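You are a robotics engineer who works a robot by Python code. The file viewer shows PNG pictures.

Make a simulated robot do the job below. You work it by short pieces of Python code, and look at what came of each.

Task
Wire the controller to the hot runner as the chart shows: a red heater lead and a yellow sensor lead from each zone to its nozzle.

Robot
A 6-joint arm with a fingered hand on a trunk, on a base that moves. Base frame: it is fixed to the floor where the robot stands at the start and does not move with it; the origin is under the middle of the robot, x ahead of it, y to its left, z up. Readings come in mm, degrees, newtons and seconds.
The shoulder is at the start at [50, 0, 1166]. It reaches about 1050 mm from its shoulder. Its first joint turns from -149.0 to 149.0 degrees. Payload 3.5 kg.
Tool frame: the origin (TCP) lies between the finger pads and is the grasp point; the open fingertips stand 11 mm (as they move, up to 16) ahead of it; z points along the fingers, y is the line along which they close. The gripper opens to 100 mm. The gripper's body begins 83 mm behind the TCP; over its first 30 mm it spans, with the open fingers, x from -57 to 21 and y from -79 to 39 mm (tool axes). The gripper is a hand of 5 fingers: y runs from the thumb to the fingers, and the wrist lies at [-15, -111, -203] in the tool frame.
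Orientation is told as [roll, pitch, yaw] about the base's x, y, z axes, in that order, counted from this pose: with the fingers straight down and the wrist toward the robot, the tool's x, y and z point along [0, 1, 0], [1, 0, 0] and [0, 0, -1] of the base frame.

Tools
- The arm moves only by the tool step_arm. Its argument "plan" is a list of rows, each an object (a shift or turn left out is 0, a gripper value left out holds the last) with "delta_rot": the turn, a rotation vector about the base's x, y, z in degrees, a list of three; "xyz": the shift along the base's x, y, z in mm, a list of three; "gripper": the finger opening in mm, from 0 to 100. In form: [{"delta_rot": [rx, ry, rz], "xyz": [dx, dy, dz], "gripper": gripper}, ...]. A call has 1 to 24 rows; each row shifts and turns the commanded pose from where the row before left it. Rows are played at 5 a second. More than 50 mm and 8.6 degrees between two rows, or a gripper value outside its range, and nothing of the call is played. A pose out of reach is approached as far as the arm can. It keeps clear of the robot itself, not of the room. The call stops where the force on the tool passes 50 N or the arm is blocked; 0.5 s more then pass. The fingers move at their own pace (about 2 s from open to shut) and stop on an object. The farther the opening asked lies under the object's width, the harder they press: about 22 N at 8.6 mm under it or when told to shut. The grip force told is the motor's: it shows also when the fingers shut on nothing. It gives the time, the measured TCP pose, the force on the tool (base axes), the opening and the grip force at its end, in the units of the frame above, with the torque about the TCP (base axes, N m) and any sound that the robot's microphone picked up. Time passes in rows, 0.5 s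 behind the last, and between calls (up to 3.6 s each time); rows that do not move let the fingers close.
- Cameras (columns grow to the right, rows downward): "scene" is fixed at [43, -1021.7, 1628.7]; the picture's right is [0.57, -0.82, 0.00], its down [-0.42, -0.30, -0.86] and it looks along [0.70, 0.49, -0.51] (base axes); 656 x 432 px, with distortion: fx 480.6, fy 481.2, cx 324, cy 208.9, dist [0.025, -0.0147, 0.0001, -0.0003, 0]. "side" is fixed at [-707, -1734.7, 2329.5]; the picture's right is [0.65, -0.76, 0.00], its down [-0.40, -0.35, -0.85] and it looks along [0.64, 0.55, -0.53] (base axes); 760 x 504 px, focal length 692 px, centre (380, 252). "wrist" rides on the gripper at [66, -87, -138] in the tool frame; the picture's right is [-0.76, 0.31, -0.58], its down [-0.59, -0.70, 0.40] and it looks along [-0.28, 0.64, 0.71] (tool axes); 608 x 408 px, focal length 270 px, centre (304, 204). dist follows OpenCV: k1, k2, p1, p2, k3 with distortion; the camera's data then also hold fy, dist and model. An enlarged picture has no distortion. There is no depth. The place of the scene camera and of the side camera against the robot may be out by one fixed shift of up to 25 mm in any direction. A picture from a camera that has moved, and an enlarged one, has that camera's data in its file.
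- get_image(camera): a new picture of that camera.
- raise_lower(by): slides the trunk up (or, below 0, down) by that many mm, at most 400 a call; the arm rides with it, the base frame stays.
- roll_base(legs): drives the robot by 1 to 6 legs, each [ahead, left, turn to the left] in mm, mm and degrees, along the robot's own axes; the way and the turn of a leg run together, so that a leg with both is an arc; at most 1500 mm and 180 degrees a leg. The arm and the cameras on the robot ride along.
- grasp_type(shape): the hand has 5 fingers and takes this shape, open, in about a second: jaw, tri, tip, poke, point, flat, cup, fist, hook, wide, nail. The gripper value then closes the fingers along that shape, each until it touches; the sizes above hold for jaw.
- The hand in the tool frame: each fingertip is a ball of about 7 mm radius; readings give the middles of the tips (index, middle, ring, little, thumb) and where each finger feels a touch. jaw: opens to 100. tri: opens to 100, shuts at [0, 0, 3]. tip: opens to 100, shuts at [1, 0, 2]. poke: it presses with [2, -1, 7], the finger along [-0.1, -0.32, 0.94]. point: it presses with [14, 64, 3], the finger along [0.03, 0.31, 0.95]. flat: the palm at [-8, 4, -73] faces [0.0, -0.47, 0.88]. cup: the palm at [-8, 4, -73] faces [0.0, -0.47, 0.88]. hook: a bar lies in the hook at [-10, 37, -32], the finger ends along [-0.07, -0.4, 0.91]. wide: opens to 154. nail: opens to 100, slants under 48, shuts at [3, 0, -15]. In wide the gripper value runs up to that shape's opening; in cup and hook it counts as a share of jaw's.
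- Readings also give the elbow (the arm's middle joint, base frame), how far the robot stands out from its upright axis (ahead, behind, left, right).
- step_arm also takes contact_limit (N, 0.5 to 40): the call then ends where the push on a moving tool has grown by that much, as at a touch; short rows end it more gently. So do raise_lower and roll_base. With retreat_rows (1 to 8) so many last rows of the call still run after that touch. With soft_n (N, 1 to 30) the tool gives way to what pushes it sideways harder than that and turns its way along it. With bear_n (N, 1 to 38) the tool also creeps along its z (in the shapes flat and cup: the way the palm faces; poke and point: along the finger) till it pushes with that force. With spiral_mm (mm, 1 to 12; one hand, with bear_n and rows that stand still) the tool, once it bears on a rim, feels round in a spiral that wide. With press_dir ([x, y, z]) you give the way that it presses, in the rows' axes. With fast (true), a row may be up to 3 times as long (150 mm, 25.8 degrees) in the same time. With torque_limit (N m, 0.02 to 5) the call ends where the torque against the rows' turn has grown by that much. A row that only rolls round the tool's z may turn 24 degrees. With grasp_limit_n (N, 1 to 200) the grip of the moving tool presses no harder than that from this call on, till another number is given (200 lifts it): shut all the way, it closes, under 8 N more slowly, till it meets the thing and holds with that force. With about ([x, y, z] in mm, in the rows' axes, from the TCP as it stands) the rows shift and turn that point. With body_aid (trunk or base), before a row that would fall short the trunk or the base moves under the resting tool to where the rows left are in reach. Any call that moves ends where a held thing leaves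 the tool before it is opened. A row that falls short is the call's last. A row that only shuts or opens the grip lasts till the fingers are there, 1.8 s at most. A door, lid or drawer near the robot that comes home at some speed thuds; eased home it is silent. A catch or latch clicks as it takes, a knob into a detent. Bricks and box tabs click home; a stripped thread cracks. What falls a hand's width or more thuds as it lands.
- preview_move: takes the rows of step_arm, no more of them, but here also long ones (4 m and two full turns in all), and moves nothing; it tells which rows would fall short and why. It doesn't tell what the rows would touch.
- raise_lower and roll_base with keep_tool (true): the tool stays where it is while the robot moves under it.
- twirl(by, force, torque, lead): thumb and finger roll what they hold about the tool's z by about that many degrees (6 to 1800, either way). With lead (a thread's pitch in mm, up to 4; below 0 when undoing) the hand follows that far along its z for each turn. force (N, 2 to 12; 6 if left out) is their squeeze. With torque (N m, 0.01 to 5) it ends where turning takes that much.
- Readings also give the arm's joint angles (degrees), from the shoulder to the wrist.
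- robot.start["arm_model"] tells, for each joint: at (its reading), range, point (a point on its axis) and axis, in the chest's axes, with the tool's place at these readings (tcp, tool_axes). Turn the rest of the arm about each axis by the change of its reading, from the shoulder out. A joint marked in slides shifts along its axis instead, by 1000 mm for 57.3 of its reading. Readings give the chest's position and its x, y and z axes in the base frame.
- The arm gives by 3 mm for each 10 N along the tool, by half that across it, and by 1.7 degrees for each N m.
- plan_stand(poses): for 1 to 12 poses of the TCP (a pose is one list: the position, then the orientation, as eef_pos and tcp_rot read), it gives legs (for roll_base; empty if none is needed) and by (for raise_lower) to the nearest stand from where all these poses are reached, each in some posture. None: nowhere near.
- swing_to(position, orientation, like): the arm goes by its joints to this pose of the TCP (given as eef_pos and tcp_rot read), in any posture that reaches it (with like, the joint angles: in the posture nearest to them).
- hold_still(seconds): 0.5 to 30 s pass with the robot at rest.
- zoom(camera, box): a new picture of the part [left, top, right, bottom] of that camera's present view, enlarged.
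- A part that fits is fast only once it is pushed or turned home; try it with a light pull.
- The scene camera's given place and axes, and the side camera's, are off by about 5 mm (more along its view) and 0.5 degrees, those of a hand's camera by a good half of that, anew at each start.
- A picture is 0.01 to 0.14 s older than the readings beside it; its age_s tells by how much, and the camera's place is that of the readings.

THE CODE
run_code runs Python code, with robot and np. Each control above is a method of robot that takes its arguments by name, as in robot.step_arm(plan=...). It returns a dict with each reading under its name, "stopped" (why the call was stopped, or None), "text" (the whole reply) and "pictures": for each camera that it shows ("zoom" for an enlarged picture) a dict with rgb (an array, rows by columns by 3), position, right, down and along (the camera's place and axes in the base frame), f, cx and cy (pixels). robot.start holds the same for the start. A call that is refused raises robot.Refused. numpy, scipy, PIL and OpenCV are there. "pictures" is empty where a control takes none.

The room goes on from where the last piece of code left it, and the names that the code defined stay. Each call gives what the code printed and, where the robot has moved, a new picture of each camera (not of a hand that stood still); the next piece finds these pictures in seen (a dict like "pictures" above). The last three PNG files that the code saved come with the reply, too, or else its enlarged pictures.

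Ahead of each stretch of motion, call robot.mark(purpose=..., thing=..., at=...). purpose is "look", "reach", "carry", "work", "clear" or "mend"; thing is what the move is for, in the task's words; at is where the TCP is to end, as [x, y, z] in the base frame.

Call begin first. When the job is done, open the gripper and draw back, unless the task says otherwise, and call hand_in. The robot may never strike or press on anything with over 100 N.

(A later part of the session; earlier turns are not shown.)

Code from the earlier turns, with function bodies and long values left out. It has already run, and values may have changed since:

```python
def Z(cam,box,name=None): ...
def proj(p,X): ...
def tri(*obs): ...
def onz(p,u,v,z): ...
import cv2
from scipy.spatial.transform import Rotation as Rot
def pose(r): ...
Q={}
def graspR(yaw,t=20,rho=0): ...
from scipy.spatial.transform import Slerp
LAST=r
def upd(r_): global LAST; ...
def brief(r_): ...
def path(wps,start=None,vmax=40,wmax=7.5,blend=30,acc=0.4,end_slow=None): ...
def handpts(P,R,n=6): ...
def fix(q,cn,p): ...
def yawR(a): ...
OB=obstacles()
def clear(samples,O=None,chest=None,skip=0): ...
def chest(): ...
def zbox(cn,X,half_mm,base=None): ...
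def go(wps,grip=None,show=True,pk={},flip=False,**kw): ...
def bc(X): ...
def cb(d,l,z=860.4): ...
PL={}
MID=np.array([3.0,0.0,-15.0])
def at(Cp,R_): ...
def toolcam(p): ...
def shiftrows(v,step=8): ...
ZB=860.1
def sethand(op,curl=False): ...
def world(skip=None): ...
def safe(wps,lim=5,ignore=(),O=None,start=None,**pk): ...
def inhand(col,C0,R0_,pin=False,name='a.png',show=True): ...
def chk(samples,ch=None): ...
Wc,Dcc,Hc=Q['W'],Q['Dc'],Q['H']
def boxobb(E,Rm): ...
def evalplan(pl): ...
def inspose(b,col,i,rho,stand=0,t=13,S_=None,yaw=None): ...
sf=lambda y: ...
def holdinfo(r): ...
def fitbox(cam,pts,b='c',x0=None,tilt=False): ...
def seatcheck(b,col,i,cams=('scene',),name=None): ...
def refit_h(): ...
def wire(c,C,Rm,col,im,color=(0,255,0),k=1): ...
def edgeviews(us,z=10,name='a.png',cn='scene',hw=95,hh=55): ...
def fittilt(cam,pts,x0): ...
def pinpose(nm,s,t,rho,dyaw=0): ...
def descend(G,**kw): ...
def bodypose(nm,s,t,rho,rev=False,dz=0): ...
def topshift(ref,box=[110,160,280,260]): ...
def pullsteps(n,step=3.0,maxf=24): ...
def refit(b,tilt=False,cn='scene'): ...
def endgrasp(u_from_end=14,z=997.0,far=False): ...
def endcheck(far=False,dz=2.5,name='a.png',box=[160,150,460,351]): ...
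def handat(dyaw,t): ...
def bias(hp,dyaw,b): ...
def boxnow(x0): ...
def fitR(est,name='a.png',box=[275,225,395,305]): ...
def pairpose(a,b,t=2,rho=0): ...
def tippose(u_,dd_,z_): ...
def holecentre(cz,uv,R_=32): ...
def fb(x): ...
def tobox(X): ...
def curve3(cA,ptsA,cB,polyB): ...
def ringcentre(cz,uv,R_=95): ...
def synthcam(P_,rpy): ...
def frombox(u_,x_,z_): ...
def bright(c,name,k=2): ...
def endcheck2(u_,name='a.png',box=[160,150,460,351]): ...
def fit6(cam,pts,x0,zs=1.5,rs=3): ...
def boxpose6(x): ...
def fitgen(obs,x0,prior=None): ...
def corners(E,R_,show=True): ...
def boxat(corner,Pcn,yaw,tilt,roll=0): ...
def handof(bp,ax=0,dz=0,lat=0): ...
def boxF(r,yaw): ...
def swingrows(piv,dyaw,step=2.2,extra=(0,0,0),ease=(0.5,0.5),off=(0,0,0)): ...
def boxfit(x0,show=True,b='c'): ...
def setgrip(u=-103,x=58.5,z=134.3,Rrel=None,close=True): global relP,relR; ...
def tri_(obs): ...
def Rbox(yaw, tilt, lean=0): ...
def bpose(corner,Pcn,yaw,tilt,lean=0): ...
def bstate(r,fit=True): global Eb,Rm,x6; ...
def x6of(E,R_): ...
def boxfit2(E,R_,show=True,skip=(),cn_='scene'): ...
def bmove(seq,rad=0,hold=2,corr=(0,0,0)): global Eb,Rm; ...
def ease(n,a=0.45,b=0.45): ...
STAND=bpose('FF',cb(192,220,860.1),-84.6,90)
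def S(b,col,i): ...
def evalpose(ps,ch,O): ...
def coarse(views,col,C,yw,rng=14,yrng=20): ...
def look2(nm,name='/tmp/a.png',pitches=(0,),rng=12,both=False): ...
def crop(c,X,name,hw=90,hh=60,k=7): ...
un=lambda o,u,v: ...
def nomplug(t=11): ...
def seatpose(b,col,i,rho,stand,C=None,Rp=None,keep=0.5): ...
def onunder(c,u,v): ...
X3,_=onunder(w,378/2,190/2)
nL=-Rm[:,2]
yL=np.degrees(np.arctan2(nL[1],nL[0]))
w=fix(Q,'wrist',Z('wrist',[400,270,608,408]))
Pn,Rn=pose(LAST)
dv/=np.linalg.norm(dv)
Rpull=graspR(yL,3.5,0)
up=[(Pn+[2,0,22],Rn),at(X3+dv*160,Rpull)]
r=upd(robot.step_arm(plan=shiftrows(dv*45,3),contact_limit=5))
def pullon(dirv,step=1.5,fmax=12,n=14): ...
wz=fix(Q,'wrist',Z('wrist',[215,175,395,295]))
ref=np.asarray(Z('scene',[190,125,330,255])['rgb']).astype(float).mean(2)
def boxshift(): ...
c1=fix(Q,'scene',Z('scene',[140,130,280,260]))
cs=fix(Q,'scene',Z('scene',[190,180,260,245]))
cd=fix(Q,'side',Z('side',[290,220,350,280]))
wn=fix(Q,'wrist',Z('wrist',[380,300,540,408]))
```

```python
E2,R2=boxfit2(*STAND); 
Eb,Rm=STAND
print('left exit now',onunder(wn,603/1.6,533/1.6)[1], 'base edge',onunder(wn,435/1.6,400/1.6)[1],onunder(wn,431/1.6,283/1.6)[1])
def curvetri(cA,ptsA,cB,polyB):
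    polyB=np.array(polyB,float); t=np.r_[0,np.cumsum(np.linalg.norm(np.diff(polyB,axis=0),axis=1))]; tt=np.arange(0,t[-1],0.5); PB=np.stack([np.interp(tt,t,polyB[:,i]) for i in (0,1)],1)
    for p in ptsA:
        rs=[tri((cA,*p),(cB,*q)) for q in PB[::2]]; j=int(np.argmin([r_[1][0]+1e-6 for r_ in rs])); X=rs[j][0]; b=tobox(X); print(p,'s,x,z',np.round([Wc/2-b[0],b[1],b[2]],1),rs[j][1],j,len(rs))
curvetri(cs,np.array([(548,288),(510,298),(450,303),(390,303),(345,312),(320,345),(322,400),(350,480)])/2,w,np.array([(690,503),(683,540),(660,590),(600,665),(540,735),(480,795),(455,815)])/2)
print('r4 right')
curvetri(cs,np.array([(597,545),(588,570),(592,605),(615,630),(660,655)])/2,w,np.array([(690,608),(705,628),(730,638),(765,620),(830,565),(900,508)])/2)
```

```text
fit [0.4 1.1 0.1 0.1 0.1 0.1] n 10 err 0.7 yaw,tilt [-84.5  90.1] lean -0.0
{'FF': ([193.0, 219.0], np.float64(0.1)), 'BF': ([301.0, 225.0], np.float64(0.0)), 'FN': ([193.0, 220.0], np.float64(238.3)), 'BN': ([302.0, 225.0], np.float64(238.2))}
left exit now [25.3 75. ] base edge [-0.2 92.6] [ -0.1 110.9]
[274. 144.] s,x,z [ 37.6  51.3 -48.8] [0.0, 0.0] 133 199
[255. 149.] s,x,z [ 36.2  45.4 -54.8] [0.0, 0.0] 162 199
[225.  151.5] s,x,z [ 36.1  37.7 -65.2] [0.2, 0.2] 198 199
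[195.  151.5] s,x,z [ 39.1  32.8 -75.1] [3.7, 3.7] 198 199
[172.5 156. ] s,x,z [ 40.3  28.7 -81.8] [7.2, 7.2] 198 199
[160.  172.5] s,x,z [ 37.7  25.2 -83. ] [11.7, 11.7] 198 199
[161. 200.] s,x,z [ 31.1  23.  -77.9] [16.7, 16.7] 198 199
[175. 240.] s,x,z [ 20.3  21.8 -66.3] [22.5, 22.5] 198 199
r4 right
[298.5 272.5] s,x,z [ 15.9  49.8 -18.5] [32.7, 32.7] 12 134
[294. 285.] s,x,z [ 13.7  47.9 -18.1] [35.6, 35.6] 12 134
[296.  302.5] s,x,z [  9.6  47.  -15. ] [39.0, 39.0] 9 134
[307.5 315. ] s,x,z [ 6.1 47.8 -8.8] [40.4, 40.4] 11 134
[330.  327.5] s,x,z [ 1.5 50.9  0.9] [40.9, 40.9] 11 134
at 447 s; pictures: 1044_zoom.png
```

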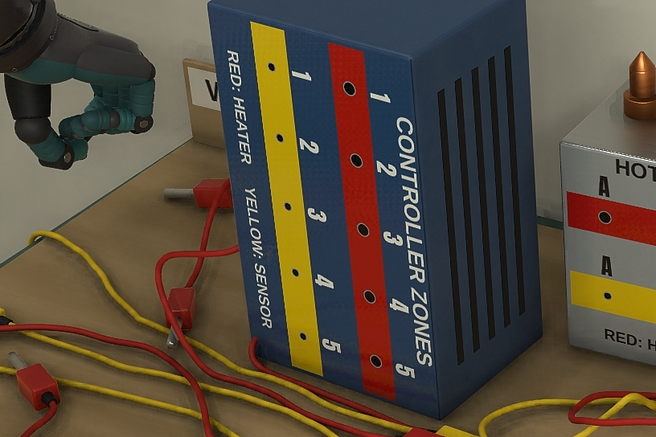

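```python
STAND=(E2,R2); Eb,Rm=STAND; OB['c']=boxobb(*STAND); Q['ca']=-84.5
w0=robot.get_image(camera='wrist')['pictures']['wrist']; CT=toolcam(w0)
def camat(P,R_):
    o=dict(CT); o.update(position=P+R_@CT['position'],right=R_@CT['right'],down=R_@CT['down'],along=R_@CT['along']); return o
def occluded(P,R_,X):
    c=camat(P,R_); Hp,Hr=handpts(P,R_); Hp,Hr=Hp[:-12],Hr[:-12]; d=X-c['position']; L=np.linalg.norm(d); d/=L; t=np.clip((Hp-c['position'])@d,0,L)
    return (np.linalg.norm(Hp-c['position']-t[:,None]*d,axis=1)-Hr-4).min()<0
def findview(campos,targets,O,near=None):
    best=[]; c_,hd=chest()
    for yw in range(-30,130,10):
        for t in (-20,-10,0,10,20):
            for rho in (-40,-25,-10,5):
                R_=graspR(yw,t,rho); P=campos-R_@CT['position']; c=camat(P,R_); uv=proj(c,np.array(targets))
                if ((np.array(targets)-c['position'])@c['along']).min()<30 or uv.min()<25 or uv[:,0].max()>583 or uv[:,1].max()>383: continue
                if any(occluded(P,R_,X) for X in targets): continue
                cl=clear([(P,R_)],O)
                if cl and min(v[0] for v in cl.values())<14: continue
                if chk([(P,R_)]): continue
                best.append((np.degrees(Rot.from_matrix(R_@near.T).magnitude()),yw,t,rho,P,R_))
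    best.sort(key=lambda b:b[0]); print([(round(b[0]),)+b[1:4] for b in best[:5]]); return best[0][4:] if best else None
sb=lambda s,x_,z:frombox(Wc/2-s,x_,z)
sethand(20); O={k:OB[k] for k in OB}; Pn,Rn=pose(LAST)
V1=findview(cb(375,120,ZB+150),[sb(25,109,10),sb(25,130,0),sb(74,80,0),sb(25,75,0)],O,Rn)
V2=findview(cb(250,110,ZB+185),[sb(74,7,0),sb(74,80,0),sb(17,0,0),sb(25,100,0),sb(60,-30,-40)],O,V1[1] if V1 else Rn)
for V in (V1,V2):
    if V: print(bc(V[0]),V[0])
```

```text
[(115, -20, -10, 5), (125, -30, -10, 5)]
[(10, -20, 0, 5), (14, -10, 0, 5), (20, 0, -10, 5), (21, -10, 0, -10), (23, -30, 10, 5)]
[257.5 145.9] [885.7 -27.6 875.4]
[153.6 146.1] [783.1 -43.4 896.6]
at 447 s; pictures: none, as the robot has not moved
```

```python
tp=onz(cs,355/2,562/2,867); cc=onz(cs,388/2,455/2,869); a=(tp-cc)[:2]; ywp=np.degrees(np.arctan2(a[1],a[0])); print(bc(tp),bc(cc),np.linalg.norm(a),ywp)
PL['Lr3']=(cc,ywp); sethand(24)
for t in (0,6,12):
    print(t,[(rho,evalpose([bodypose('Lr3',-21,t,rho,rev=True)],chest()[0],{k:v for k,v in world('Lr3').items() if k!='board'})) for rho in (0,)])
G=bodypose('Lr3',-21,6,0,rev=True); H=(G[0]+[0,0,55],G[1]); c=camat(*H); tg=[sb(74,7,0),sb(74,80,0),sb(17,0,0),sb(25,100,0)]; print(proj(c,np.array(tg)),[occluded(*H,X) for X in tg])
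```

```text
[173.8 173.5] [209.4 154.4] 40.3395039600242 -143.17937186579414
0 [(0, (38, np.float64(8.8), 45, (24.9, 'c', 13), array([-38., -70.,  87.])))]
6 [(0, (37, np.float64(7.8), 51, (21.8, 'c', 13), array([-39., -64.,  91.])))]
12 [(0, (36, np.float64(6.9), 56, (19.9, 'c', 13), array([-39., -59.,  95.])))]
[[401.4 223.7]
 [347.3 147.2]
 [358.3 255.5]
 [303.7 162.2]] [np.True_, np.False_, np.True_, np.False_]
at 447 s; pictures: none, as the robot has not moved
```

```python
V=findview(cb(345,75,ZB+205),[sb(74,7,0),sb(74,80,0),sb(17,0,0),sb(25,100,0),sb(25,125,0),sb(60,-10,-35)],O,graspR(30,0,0)); print(bc(V[0]),V[0])
Pn,Rn=pose(LAST); wp=[at(cb(255,60,ZB+95),graspR(55,0,0)),V]; safe(wp)
robot.mark(purpose='look',thing='red heater leads under the controller',at=[float(x) for x in V[0]])
r=go(wp,grip=24,show=False); holdinfo(r)
W1={}; w0=robot.get_image(camera='wrist')['pictures']['wrist']
W1['all']=fix(Q,'wrist',zbox('wrist',sb(50,60,0),85,w0)); bright(W1['all'],'/tmp/o1.png',2)
W1['b']=fix(Q,'wrist',zbox('wrist',sb(48,95,0),42,w0)); bright(W1['b'],'/tmp/o2.png',2)
W1['f']=fix(Q,'wrist',zbox('wrist',sb(50,5,-10),45,w0)); bright(W1['f'],'/tmp/o3.png',2)
```

```text
[(51, -20, -10, 5), (60, -30, 0, 5)]
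[227.5 100.9] [849.3  12.4 930.4]
rows 18 [] {}
[849.2, 14.0, 930.9] [-9.7, 4.9, -109.9] F [0.1, -0.5, -0.1] M [0.01, -0.02, 0.01] 0.0 [None, None, None, None, None] None None
at 451 s; pictures: scene, wrist, side, o1.png, o2.png, o3.png
```

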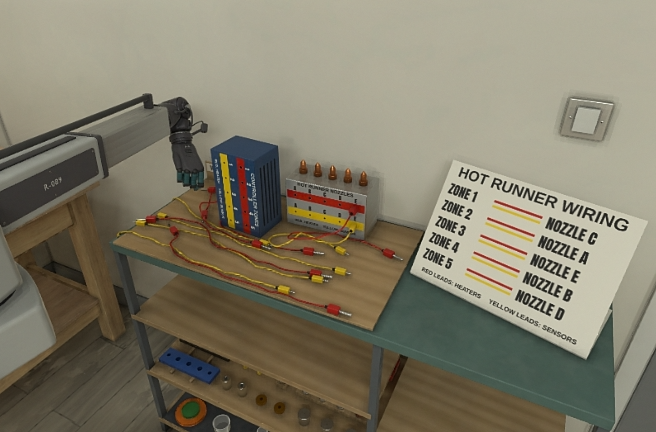

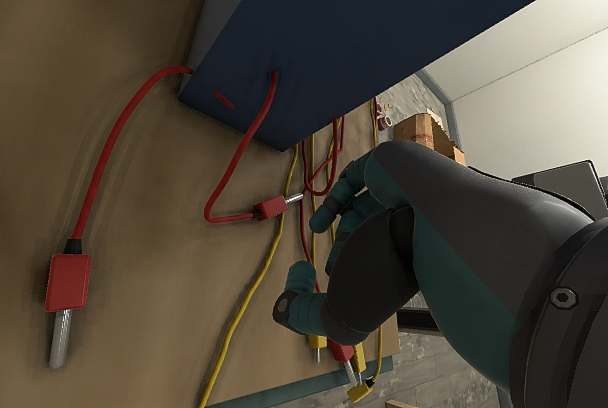

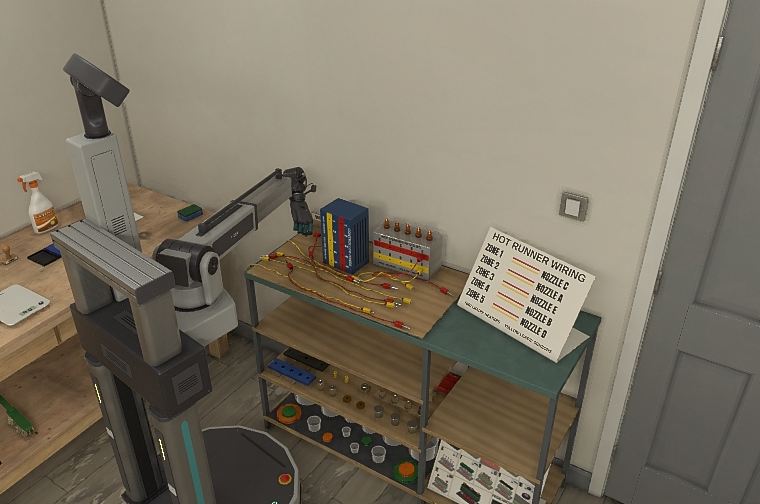

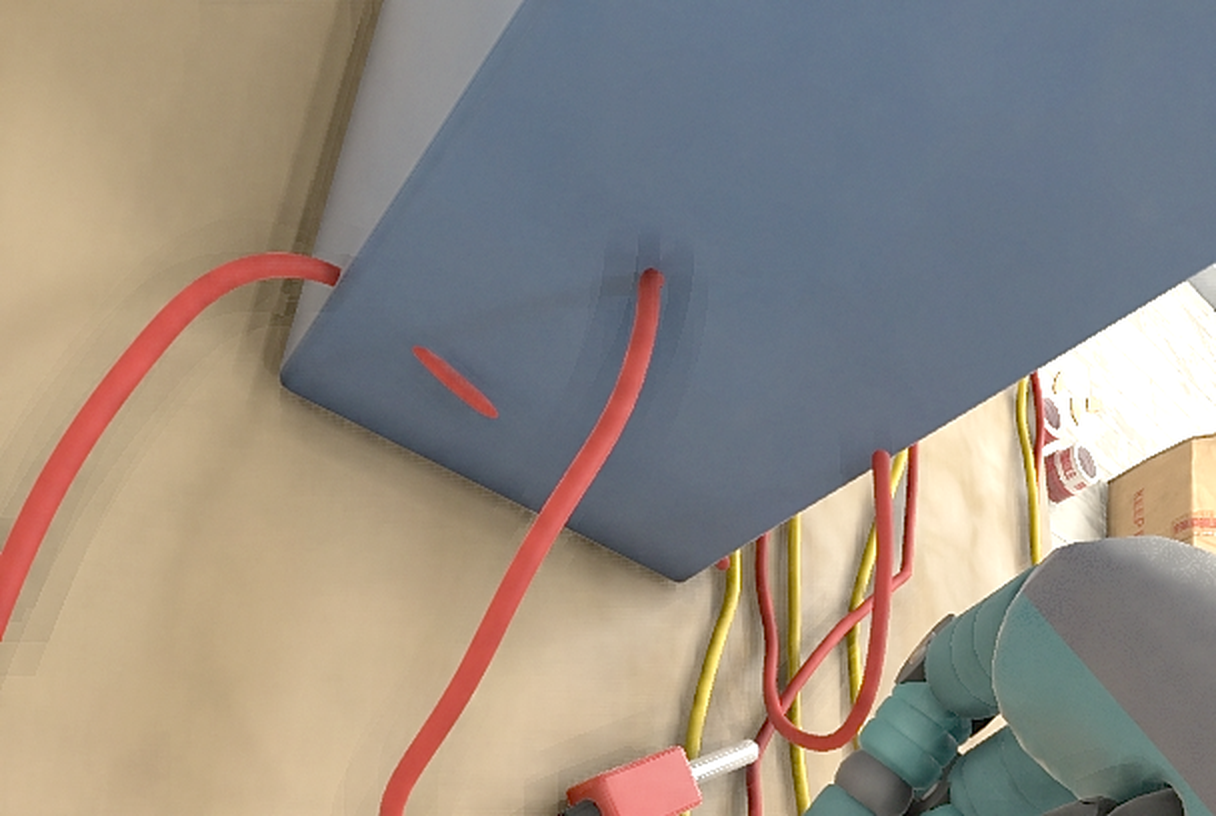

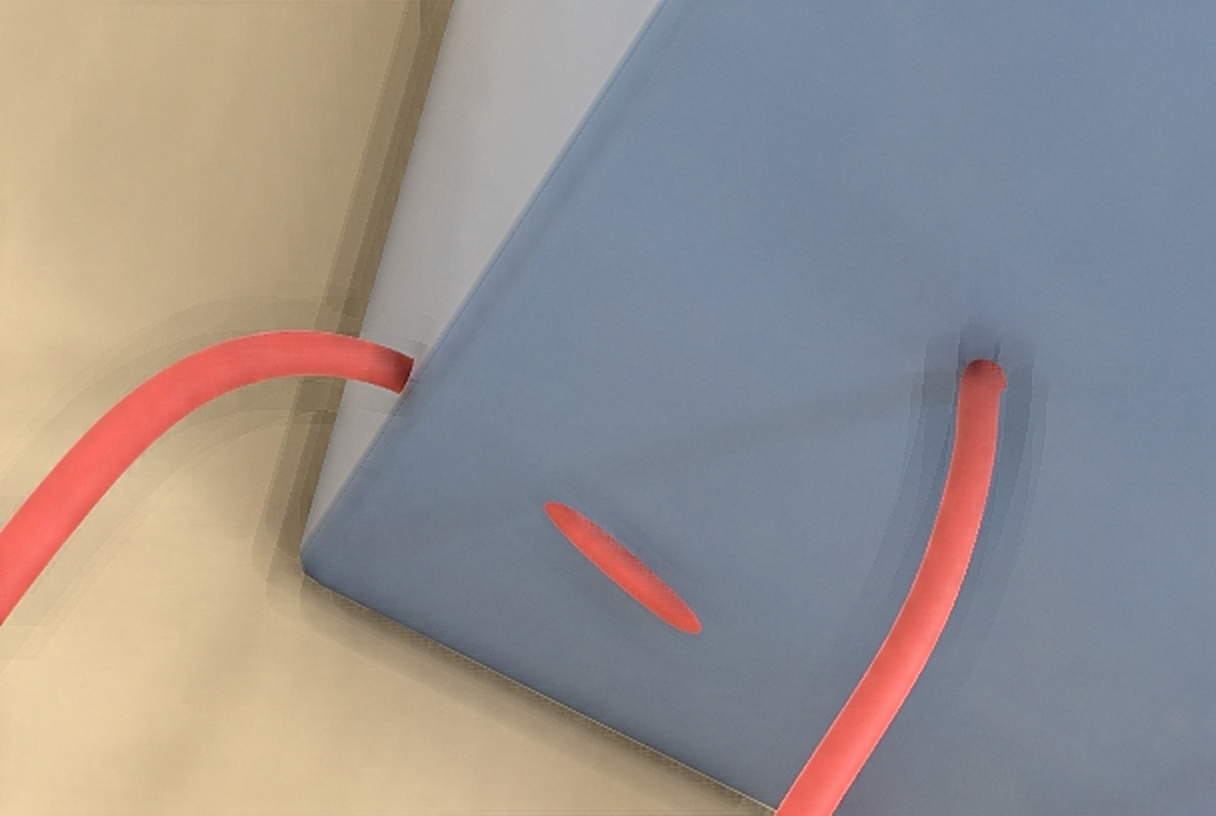

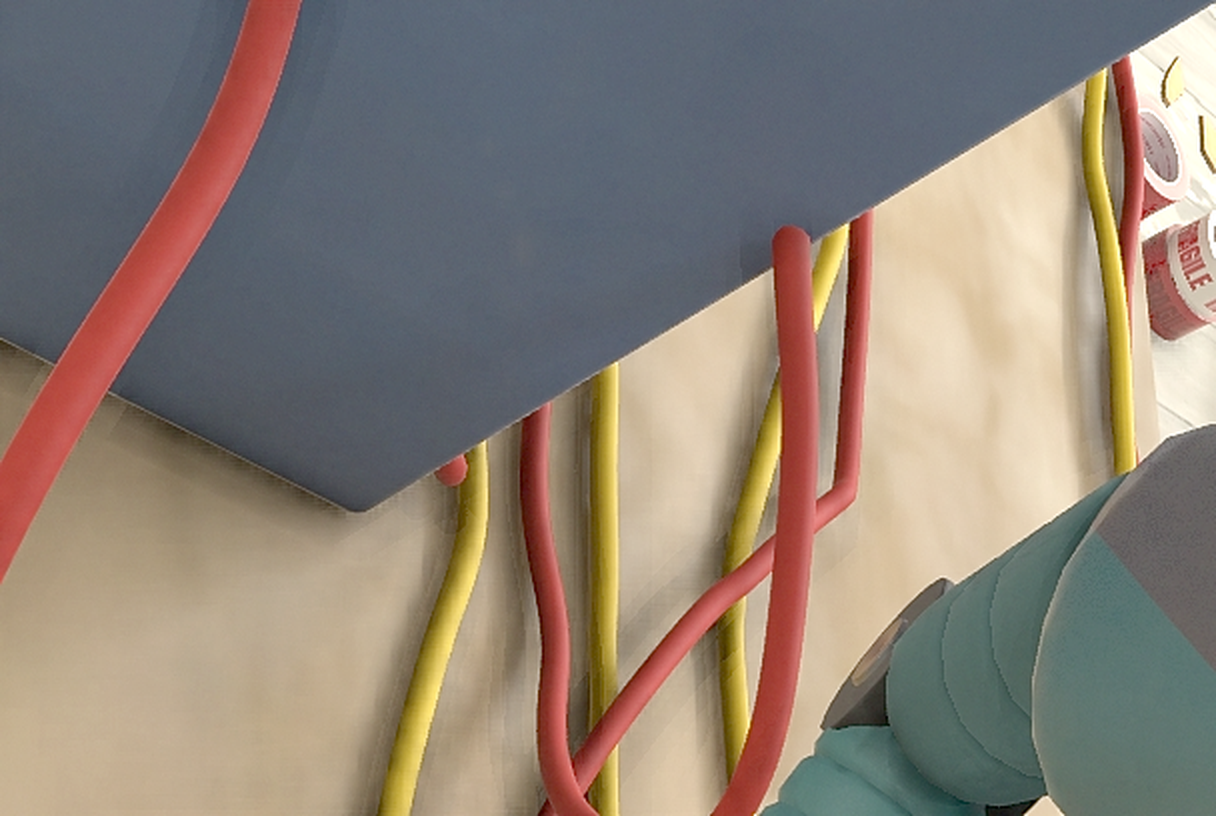

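```python
A=W1['all']
for nm,uv in dict(r3left=(653,277),r3right=(880,456),graze0=(413,348),graze1=(497,416),r4back=(340,275),cornerFF=(680,581),cornerBF=(279,380),frontedge=(1100,328),backedge=(500,30)).items():
    X,sx=onunder(A,uv[0]/2,uv[1]/2); print(nm,'s,x',sx.round(1))
cs=fix(Q,'scene',Z('scene',[190,180,260,245]))
print('r3 right')
curvetri(cs,np.array([(548,288),(510,298),(450,303),(390,303),(345,312),(320,345),(322,400),(350,480),(400,565),(440,625)])/2,A,np.array([(880,456),(884,520),(882,620),(872,690),(850,732),(820,742),(785,725),(770,680),(769,620),(762,560)])/2)
w0c=fix(Q,'wrist',w0)
print('r3 left')
curvetri(cs,np.array([(520,95),(495,130),(472,180),(455,260),(438,330),(415,385)])/2,w0c,np.array([(276,72),(274,90),(265,112),(250,133),(235,160),(222,187),(210,205),(208,217),(220,220),(240,217),(253,214)]))
print('r4 left on board',[bc(onz(w0c,u,v,z)).round() for u,v,z in [(77,238,868),(100,172,866),(130,108,870),(165,72,885)]])
```

```text
r3left s,x [78.8 69.3]
r3right s,x [74.4  2.8]
graze0 s,x [29.9 93.6]
graze1 s,x [23.7 71.4]
r4back s,x [ 37.8 111.5]
cornerFF s,x [-1.   1.7]
cornerBF s,x [  0.3 110.3]
frontedge s,x [128.9   1.6]
backedge s,x [ 99.  111.4]
r3 right
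[274. 144.] s,x,z [75.1  3.5 -1.9] [0.0, 0.0] 2 261
[255. 149.] s,x,z [ 56.1  20.  -29.3] [0.0, 0.0] 256 261
[225.  151.5] s,x,z [ 53.7  15.  -42.1] [0.0, 0.0] 224 261
[195.  151.5] s,x,z [ 66.3  -7.  -37.4] [0.1, 0.1] 87 261
[172.5 156. ] s,x,z [ 51.9   3.  -61.4] [0.0, 0.0] 168 261
[160.  172.5] s,x,z [ 53.8 -12.5 -54.2] [0.0, 0.0] 135 261
[161. 200.] s,x,z [ 47.  -21.3 -46.8] [0.0, 0.0] 130 261
[175. 240.] s,x,z [ 39.5 -34.1 -28.9] [0.0, 0.0] 109 261
[200.  282.5] s,x,z [ 31.7 -45.2  -6.6] [0.0, 0.0] 84 261
[220.  312.5] s,x,z [ 25.8 -52.    9.1] [0.0, 0.0] 68 261
r3 left
[260.   47.5] s,x,z [ 61.5  83.9 -80.5] [0.0, 0.0] 116 209
[247.5  65. ] s,x,z [ 50.1  83.6 -89.3] [0.0, 0.0] 137 209
[236.  90.] s,x,z [ 36.   81.6 -96.6] [0.1, 0.1] 156 209
[227.5 130. ] s,x,z [ 19.6  72.5 -96.1] [0.1, 0.1] 166 209
[219. 165.] s,x,z [  8.5  60.3 -92.3] [0.1, 0.1] 176 209
[207.5 192.5] s,x,z [  4.8  43.6 -85.1] [0.0, 0.0] 194 209
r4 left on board [array([341., 104.]), array([339., 146.]), array([333., 195.]), array([319., 224.])]
at 451 s; pictures: 1052_zoom.png
```

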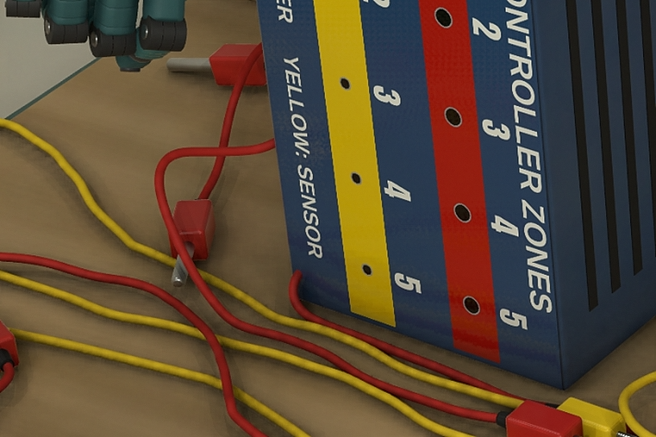

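```python
C,yw,Rp=look2('Lr3',pitches=(0,-4),rng=8); PL['Lr3']=(C,yw); print(bc(C))
C4,y4_,_=look2('Lr4','/tmp/b.png',rng=8); PL['Lr4']=(C4,y4_); print(bc(C4))
```

```text
0 [840.9 -39.1 868.1] [   0.  -141.1   -0. ] [(480, 8)] 15.9
-4 [841.4 -38.6 869.1] [  -1.8 -141.1   -0. ] [(480, 8)] 15.1
Lr3 was [839.5 -43.3] -143.2 now [841.4 -38.6 869.1] pitch,yaw,roll [  -1.8 -141.1   -0. ] [(480, 8)] 15.1
[212.  150.1]
Lr4 was [955.1  50.6] 120.0 now [957.5  49.8 868.2] pitch,yaw,roll [ -0.  105.3   0.1] [(400, 14)] 50.6
[340.1  80.2]
at 451 s; pictures: a.png, b.png
```

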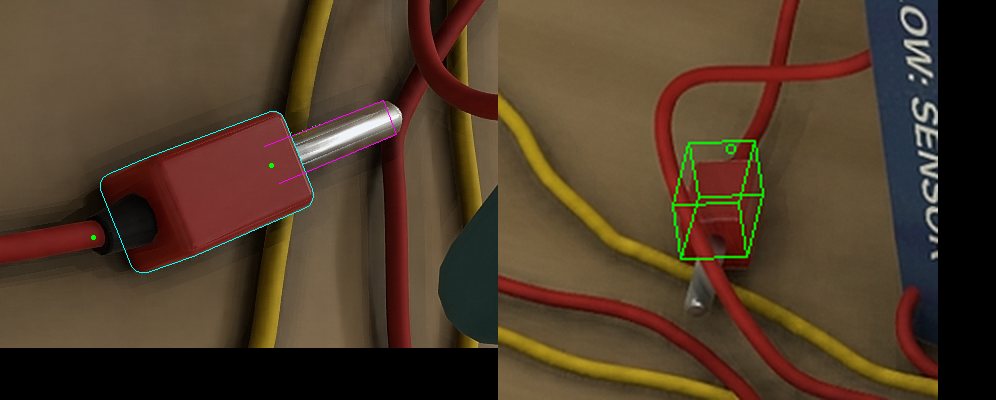

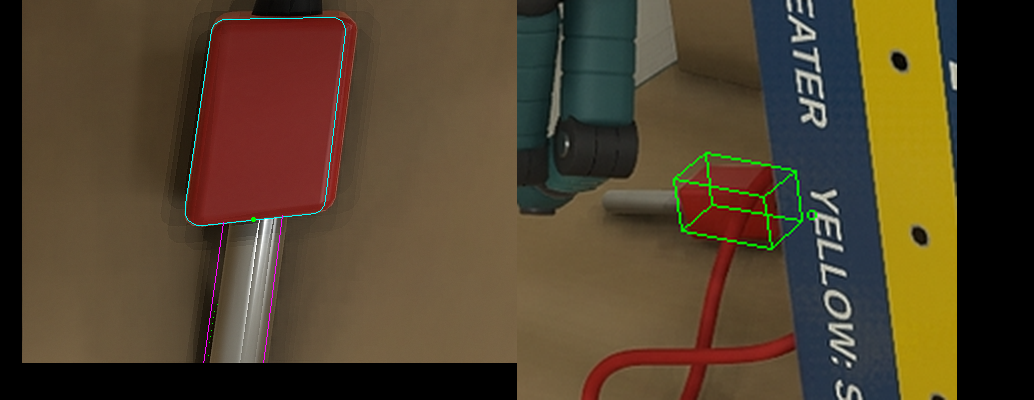

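```python
import inspect
for c in ['scene','side','wrist']:
    r=robot.get_image(camera=c)
    from PIL import Image
    Image.fromarray(r['pictures'][c]['rgb']).save(f'/tmp/cur_{c}.png')
print(r['text'][:1500])
```

```text
taken
at 451 s; pictures: cur_scene.png, cur_side.png, cur_wrist.png
```

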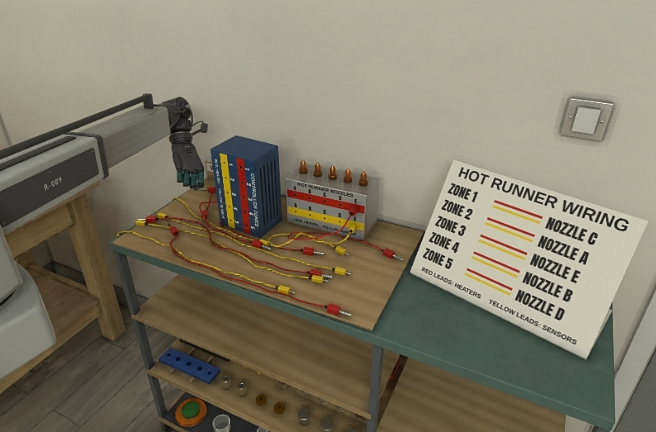

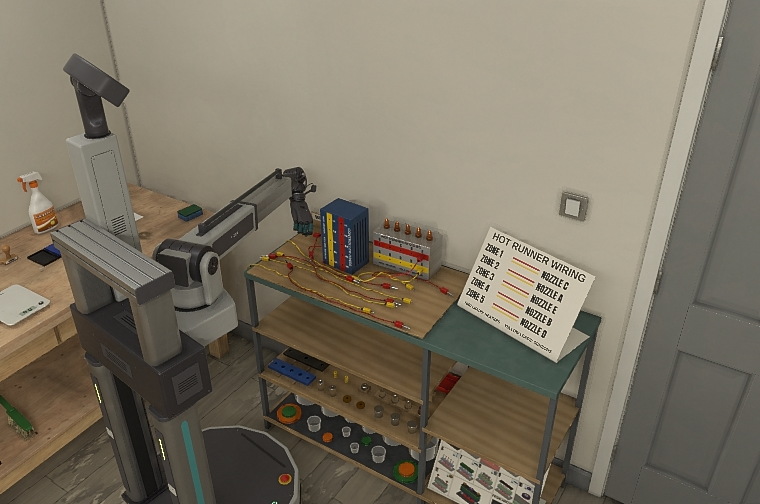

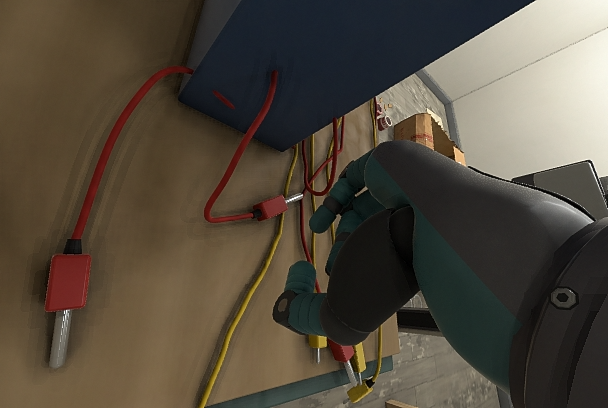

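```python
print(nL, sb(79,68,0), sb(74,2,0), sb(37,109,3), PL['Lr3'],PL['Lr4'])
p1=Z('wrist',[150,20,420,260],'/tmp/a.png')
p2=Z('scene',[110,130,300,270],'/tmp/b.png')
p3=Z('side',[245,195,385,295],'/tmp/c.png')
```

```text
[-0.1  1.  -0. ] [ 900.3 -103.4  939.2] [ 834.6 -109.7  934.2] [ 941.4 -102.3  897.1] (array([841.4, -38.6, 869.1]), np.float64(-141.09939660483192)) (array([957.5,  49.8, 868.2]), np.float64(105.31891863278229))
at 451 s; pictures: a.png, b.png, c.png
```

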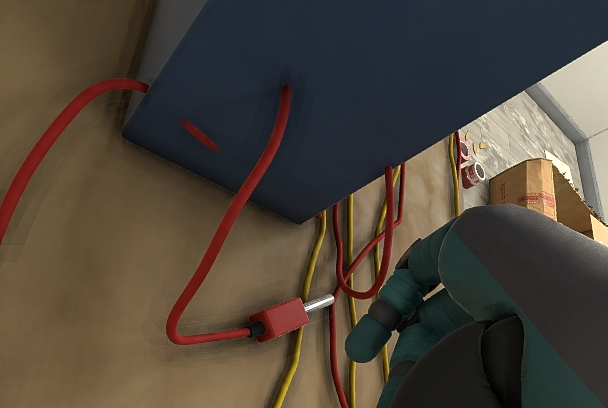

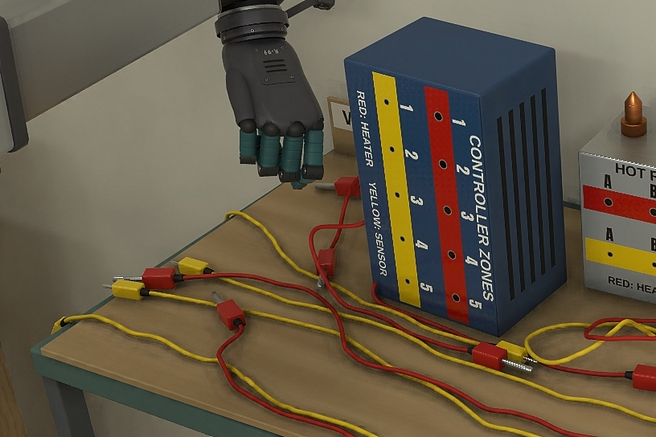

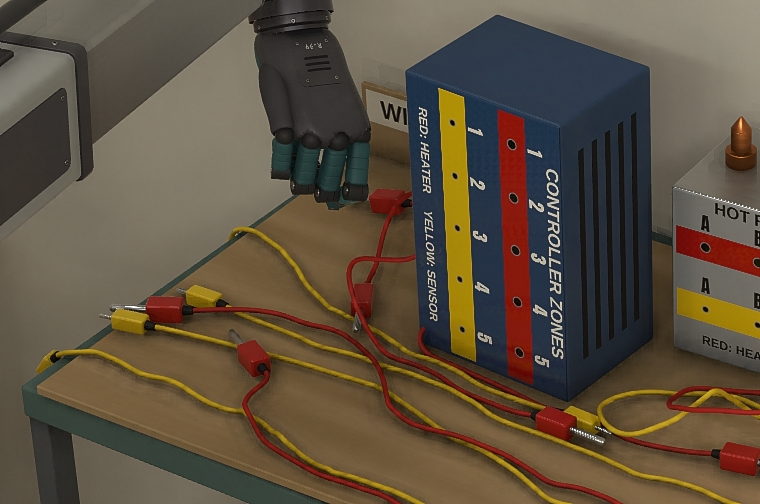

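```python
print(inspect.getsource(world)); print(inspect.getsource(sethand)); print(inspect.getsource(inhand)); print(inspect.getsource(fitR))
print(chest(), MID, list(world().keys()))
O=world(); ch=chest()
for t in (4,8):
  for rho in (0,8):
    G=bodypose('Lr4',-21,t,rho); print(t,rho,G[0].round(),evalpose([G],ch,O))
X4=sb(37,109,3)
for a in (95,110,125,140,155,170):
    dv=yawR(a)[:,0]; X=X4+dv*150; X[2]=885
    for t in (0,8):
        R_=graspR(a,t,0); print(a,t,X.round(),evalpose([(X-R_@np.array([2.9,0,-14.4]),R_)],ch,O))
```

```text
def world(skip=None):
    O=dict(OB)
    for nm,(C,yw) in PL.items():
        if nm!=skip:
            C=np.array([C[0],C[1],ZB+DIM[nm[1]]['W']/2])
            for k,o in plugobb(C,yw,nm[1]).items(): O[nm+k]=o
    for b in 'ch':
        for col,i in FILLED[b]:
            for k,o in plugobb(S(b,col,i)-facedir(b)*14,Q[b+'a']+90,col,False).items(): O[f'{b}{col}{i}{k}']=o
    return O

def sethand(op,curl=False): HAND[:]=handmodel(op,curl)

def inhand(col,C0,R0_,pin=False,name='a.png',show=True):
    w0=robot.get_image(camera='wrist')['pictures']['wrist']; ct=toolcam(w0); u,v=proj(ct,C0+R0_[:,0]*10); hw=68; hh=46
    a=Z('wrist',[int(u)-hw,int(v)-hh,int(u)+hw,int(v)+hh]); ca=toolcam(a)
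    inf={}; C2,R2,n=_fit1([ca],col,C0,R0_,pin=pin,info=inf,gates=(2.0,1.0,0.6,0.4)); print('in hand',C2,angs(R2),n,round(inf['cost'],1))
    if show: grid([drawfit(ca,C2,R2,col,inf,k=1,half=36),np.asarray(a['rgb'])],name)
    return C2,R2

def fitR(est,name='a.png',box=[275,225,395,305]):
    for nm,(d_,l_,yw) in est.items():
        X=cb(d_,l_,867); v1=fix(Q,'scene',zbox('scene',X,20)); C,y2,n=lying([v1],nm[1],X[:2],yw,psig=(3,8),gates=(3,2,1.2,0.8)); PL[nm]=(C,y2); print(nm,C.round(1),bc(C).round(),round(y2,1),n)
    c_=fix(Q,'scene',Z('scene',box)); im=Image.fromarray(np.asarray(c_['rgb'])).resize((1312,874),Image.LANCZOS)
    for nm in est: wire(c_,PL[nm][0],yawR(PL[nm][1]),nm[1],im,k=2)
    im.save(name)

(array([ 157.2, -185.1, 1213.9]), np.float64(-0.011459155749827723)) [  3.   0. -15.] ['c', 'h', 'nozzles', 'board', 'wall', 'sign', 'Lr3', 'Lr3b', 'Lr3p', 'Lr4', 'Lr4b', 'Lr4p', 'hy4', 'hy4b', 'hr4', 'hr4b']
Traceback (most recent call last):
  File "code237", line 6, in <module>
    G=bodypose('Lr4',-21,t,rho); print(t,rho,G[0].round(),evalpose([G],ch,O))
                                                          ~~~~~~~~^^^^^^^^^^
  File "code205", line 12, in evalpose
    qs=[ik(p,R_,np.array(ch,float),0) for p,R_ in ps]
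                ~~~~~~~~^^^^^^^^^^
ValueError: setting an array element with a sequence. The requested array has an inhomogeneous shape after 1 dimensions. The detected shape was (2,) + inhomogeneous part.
at 451 s; pictures: none, as the robot has not moved
```

```python
O=world('Lr4'); ch=chest()[0]; sethand(24)
for t in (4,8):
  for rho in (0,8):
    G=bodypose('Lr4',-21,t,rho); print(t,rho,G[0].round(),evalpose([G],ch,O))
X4=sb(37,109,3)
for a in (95,110,125,140,155,170):
    dv=yawR(a)[:,0]; X=X4+dv*150; X[2]=885
    for t in (0,8):
        R_=graspR(a,t,0); print(a,t,X.round(),evalpose([(X-R_@np.array([2.9,0,-14.4]),R_)],ch,O))
print(OB['sign'],OB['wall'])
```

```text
4 0 [964.  28. 853.] (39, np.float64(6.8), 75, (1.4, 'board', 3), array([  7., -40.,  -4.]))
4 8 [962.  27. 854.] (40, np.float64(5.4), 66, (-0.5, 'board', 3), array([  5., -49.,  -3.]))
8 0 [963.  29. 853.] (39, np.float64(6.7), 75, (1.4, 'board', 3), array([ 13., -40.,  -7.]))
8 8 [961.  28. 854.] (40, np.float64(5.4), 65, (-0.5, 'board', 3), array([ 10., -50.,  -4.]))
95 0 [928.  47. 885.] (40, np.float64(8.7), 73, (18.3, 'board', 3), array([-12., -42.,  20.]))
95 8 [928.  47. 885.] (39, np.float64(8.9), 76, (18.4, 'board', 3), array([ -1., -39.,  15.]))
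110 0 [890.  39. 885.] (39, np.float64(8.3), 75, (18.3, 'board', 3), array([  3., -40.,  -6.]))
110 8 [890.  39. 885.] (39, np.float64(8.4), 74, (18.4, 'board', 3), array([ 15., -41., -12.]))
125 0 [855.  21. 885.] (38, np.float64(6.8), 69, (18.3, 'board', 3), array([ 19., -43., -32.]))
125 8 [855.  21. 885.] (38, np.float64(7.4), 60, (-2.0, 'c', 15), array([ 28., -47., -36.]))
140 0 [826.  -6. 885.] (38, np.float64(6.0), 43, (9.4, 'c', 15), array([ 31., -51., -56.]))
140 8 [826.  -6. 885.] (38, np.float64(7.0), 37, (-10.5, 'c', 15), array([ 36., -57., -56.]))
155 0 [805. -39. 885.] (38, np.float64(6.0), 24, (1.8, 'c', 14), array([ 37., -62., -75.]))
155 8 [805. -39. 885.] (38, np.float64(7.4), 18, (-16.3, 'c', 15), array([ 39., -69., -72.]))
170 0 [794. -76. 885.] (38, np.float64(6.9), 10, (-11.8, 'c', 13), array([ 38., -73., -91.]))
170 8 [794. -76. 885.] (35, np.float64(8.4), 4, (-32.1, 'c', 15), array([ 38., -80., -86.]))
(array([1025.5,   74.4,  892. ]), array([[ 1. , -0.2,  0. ],
       [ 0.2,  1. ,  0. ],
       [ 0. ,  0. ,  1. ]]), array([ 5., 58., 32.])) (array([1153.8, -243.9, 1000. ]), array([[ 1. , -0.2,  0. ],
       [ 0.2,  1. ,  0. ],
       [ 0. ,  0. ,  1. ]]), array([  50., 1500., 1000.]))
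at 451 s; pictures: none, as the robot has not moved
```

```python
C,y2,Rp=look2('Lr4',pitches=(0,))
PL['Lr4']=(C,y2)
G=bodypose('Lr4',-21,6,0); Hov=(G[0]+[0,0,26],G[1])
sm=path([((pose(LAST)[0]+Hov[0])/2+[0,25,22],Slerp([0,1],Rot.from_matrix([pose(LAST)[1],G[1]]))(0.5).as_matrix()),Hov]); print(len(sm),chk(sm),clear(sm,world('Lr4')))
```

```text
Lr4 was [957.5  49.8] 105.3 now [957.5  49.8 868.2] pitch,yaw,roll [ -0.  105.3   0.1] [(398, 18)] 52.0
19 [] {'c': (15.6, 18, 15), 'board': (27.4, 18, 3), 'sign': (13.7, 18, 4)}
at 451 s; pictures: a.png
```

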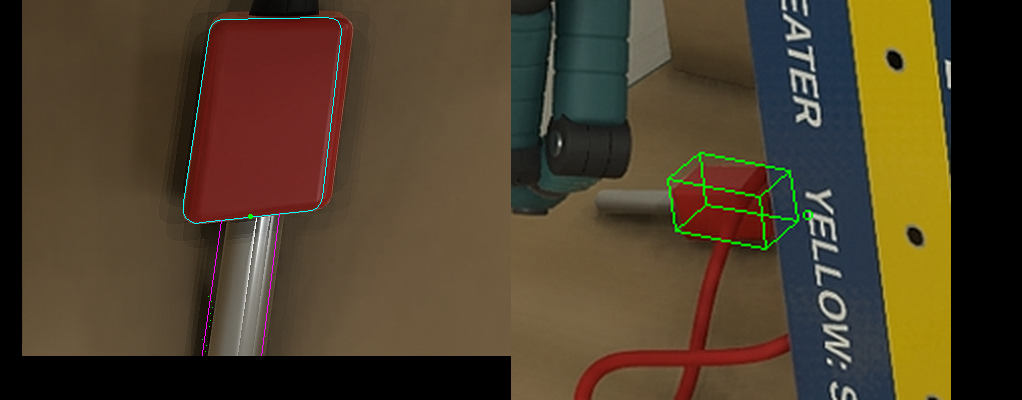

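```python
robot.mark(purpose='mend',thing='red heater lead stuck under the controller',at=[float(x) for x in G[0]])
r=go([((pose(LAST)[0]+Hov[0])/2+[0,25,22],Slerp([0,1],Rot.from_matrix([pose(LAST)[1],G[1]]))(0.5).as_matrix()),Hov],grip=20)
C,y2,Rp=look2('Lr4',pitches=(0,))
```

```text
stopped: None | t: 455.1 | eef_pos: [964.5, 26.6, 880.7] | tcp_rot: [5.6, 0.1, 15.4] | force: [-0.5, 0.3, -0.3] | moment: [0.01, -0.01, 0.01] | grip_width: 19.7 | grasp_force: 0.1 | fingertips: [[3.0, 17.4, -14.0], [-8.8, -10.5, -33.0], [-23.6, -16.4, -40.7], [-32.3, -16.5, -49.0], [2.5, -18.1, -15.0]] | joint angles: [-12.9, 78.9, 0.0, 11.9, 8.9, -42.2, -5.1] | joints allow a turn about the tool's z of: [100.0, -80.0]
Lr4 was [957.5  49.8] 105.3 now [957.9  46.2 868.3] pitch,yaw,roll [ -0.3 112.    0.8] [(482, 37)] 140.1
at 455 s; pictures: scene, wrist, side, a.png
```

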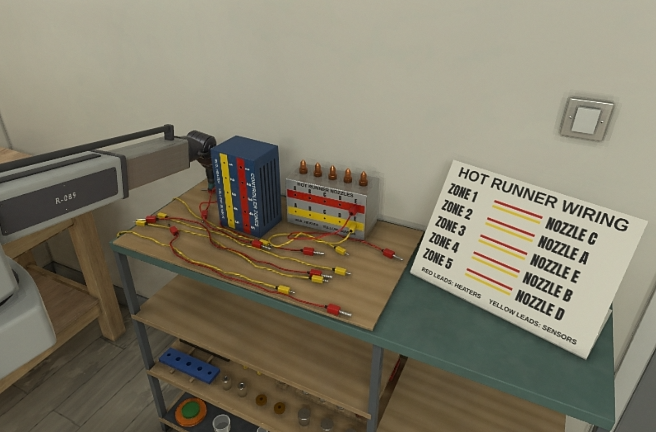

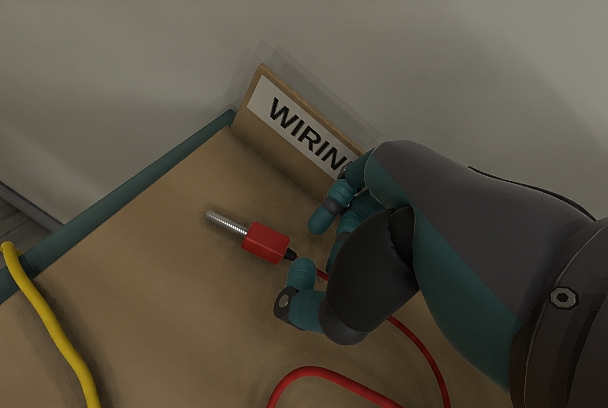

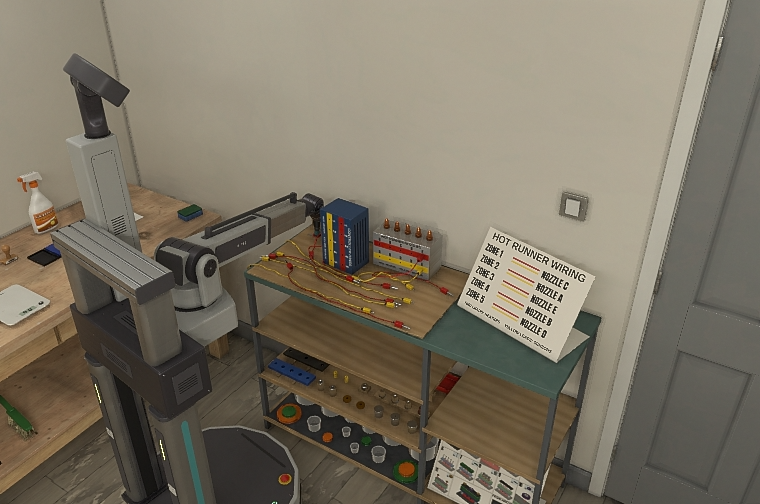

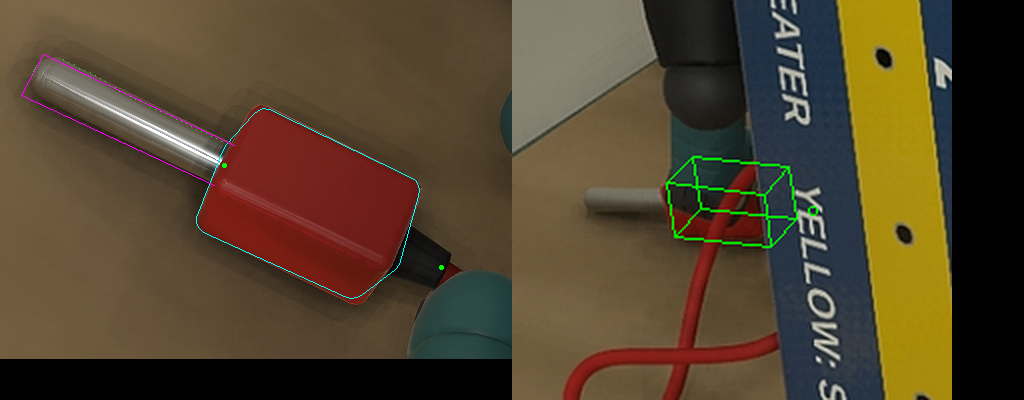

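```python
PL['Lr4']=(np.array([957.8,47.0,868.2]),110.)
G=bodypose('Lr4',-21.5,6,0); print(G[0],evalpose([G],chest()[0],world('Lr4')))
r=descend(G,contact_limit=6)
r=upd(robot.step_arm(plan=[{'gripper':0}],grasp_limit_n=200)); brief(r)
p=Z('wrist',[210,190,390,320],'/tmp/a.png')
```

```text
[965.6  25.5 853.4] (39, np.float64(6.5), 74, (1.4, 'board', 3), array([ 15., -41., -14.]))
down [967.1, 26.6, 852.9] [-0.2, 0.6, 1.7] [[6.0, 15.9, -5.6], None, None, None, None] None
stopped: None | t: 458.5 | eef_pos: [967.2, 26.5, 852.6] | tcp_rot: [5.9, 0.1, 19.7] | force: [0.8, -0.8, 0.0] | mean force: [-0.04, 0.02, 0.54] | moment: [0.0, 0.0, -0.03] | grip_width: 0.1 | grasp_force: 16.7 | fingertips: [[5.6, 5.0, -16.8], [-9.9, -13.1, -36.3], [-23.6, -17.5, -43.3], [-32.1, -17.0, -52.4], [2.0, -8.7, -15.9]] | touch: [[6.5, -0.1, -19.0], None, None, None, [5.3, -4.7, -17.4]] | joint angles: [-12.0, 76.7, 0.0, 12.7, 14.2, -41.5, -13.4] | joints allow a turn about the tool's z of: [100.0, -70.0]
at 459 s; pictures: scene, wrist, side, a.png
```

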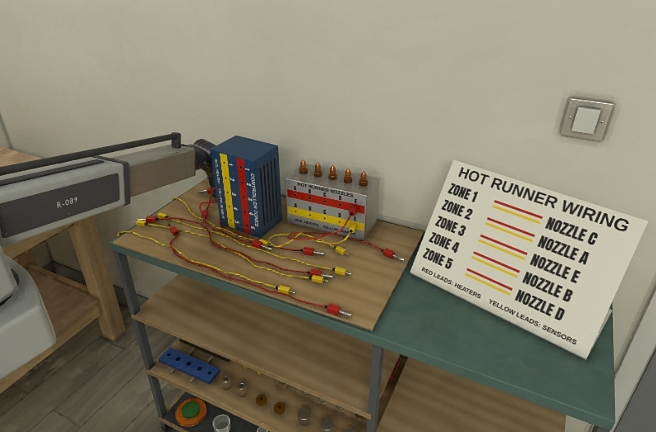

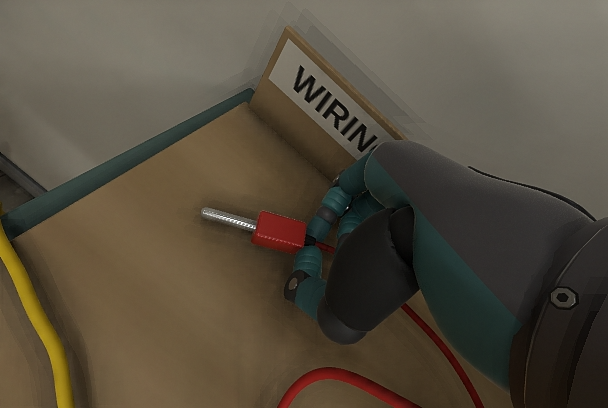

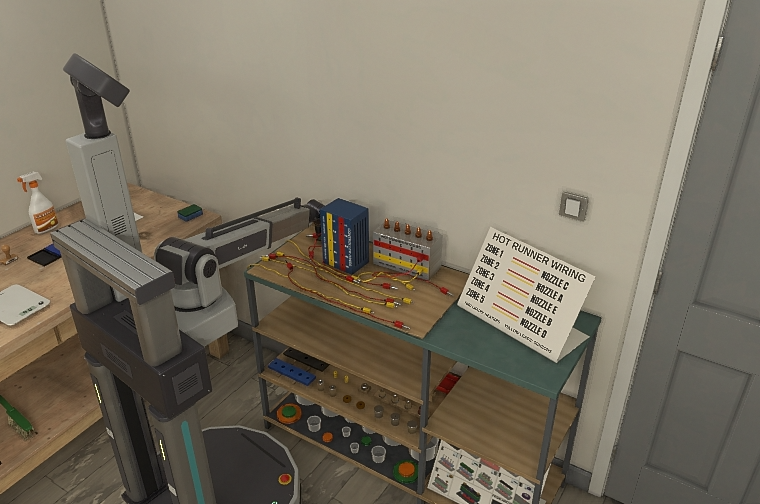

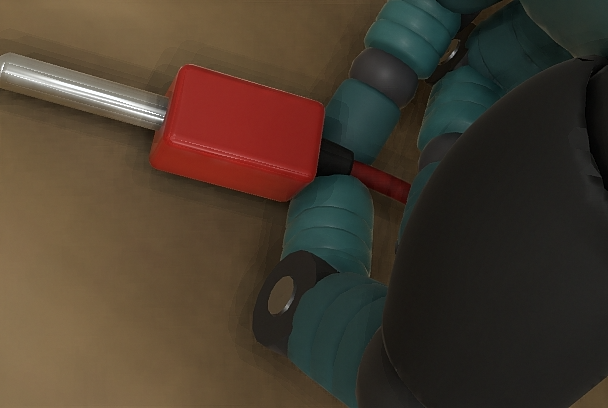

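```python
X4=sb(37,109,3); X3=X4
def pullpose(X0,a,rad,el,t):
    dv=yawR(a)[:,0]*np.cos(np.radians(el))+np.array([0,0,np.sin(np.radians(el))]); R_=graspR(a,t,0); return (X0+dv*rad-R_@MID,R_),dv
T1,dv=pullpose(X4,102,133,5,-5); sethand(0); print(T1[0],evalpose([T1],chest()[0],world('Lr4')))
robot.mark(purpose='mend',thing='red heater lead stuck under the controller',at=[float(x) for x in T1[0]+dv*20])
r=go([(pose(LAST)[0]+[-6,-1,20],pose(LAST)[1]),T1],pk=dict(vmax=14))
r=upd(robot.step_arm(plan=shiftrows(dv*35,4),contact_limit=4)); brief(r); print((pose(r)[0]+pose(r)[1]@MID-X4)@dv)
p=Z('wrist',[210,190,390,320],'/tmp/a.png')
```

```text
[914.7  23.1 894. ] (41, np.float64(9.0), 72, (40, '', 0), array([-11., -43.,   9.]))
stopped: None | t: 460.9 | eef_pos: [915.8, 23.6, 892.6] | tcp_rot: [-4.8, 0.3, 12.5] | force: [1.0, -0.4, -0.8] | moment: [0.01, 0.0, 0.01] | grip_width: 0.1 | grasp_force: 13.3 | fingertips: [[5.4, 1.9, -18.1], [-8.3, -16.4, -49.0], [-22.8, -19.1, -55.3], [-32.1, -17.3, -63.1], [2.7, -4.6, -17.7]] | joint angles: [-17.4, 79.5, 0.0, 9.1, -9.8, -43.6, 8.3] | joints allow a turn about the tool's z of: [120.0, -120.0]
stopped: stopped in row 7: the force on the tool changed by as much as was asked; the commanded pose now lies on the row's line, as far along as the tool got | t: 462.8 | eef_pos: [910.7, 40.0, 894.7] | tcp_rot: [-4.7, 0.3, 12.5] | force: [1.4, -2.2, -2.1] | moment: [0.1, 0.0, -0.01] | grip_width: 0.1 | grasp_force: 16.3 | fingertips: [[4.7, 2.8, -17.3], [-8.2, -15.6, -49.8], [-22.8, -19.1, -55.3], [-32.1, -17.3, -63.1], [2.4, -4.4, -15.8]] | touch: [None, [-3.3, -3.9, -38.7], None, None, None] | joint angles: [-18.9, 79.7, 0.0, 9.2, -10.8, -44.0, 10.2] | joints allow a turn about the tool's z of: [120.0, -120.0] | stopped in row 7: the force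 on the tool changed by as much as was asked; the commanded pose now lies on the row's line, as far along as the tool got
150.29799016608953
at 463 s; pictures: scene, wrist, side, a.png
```

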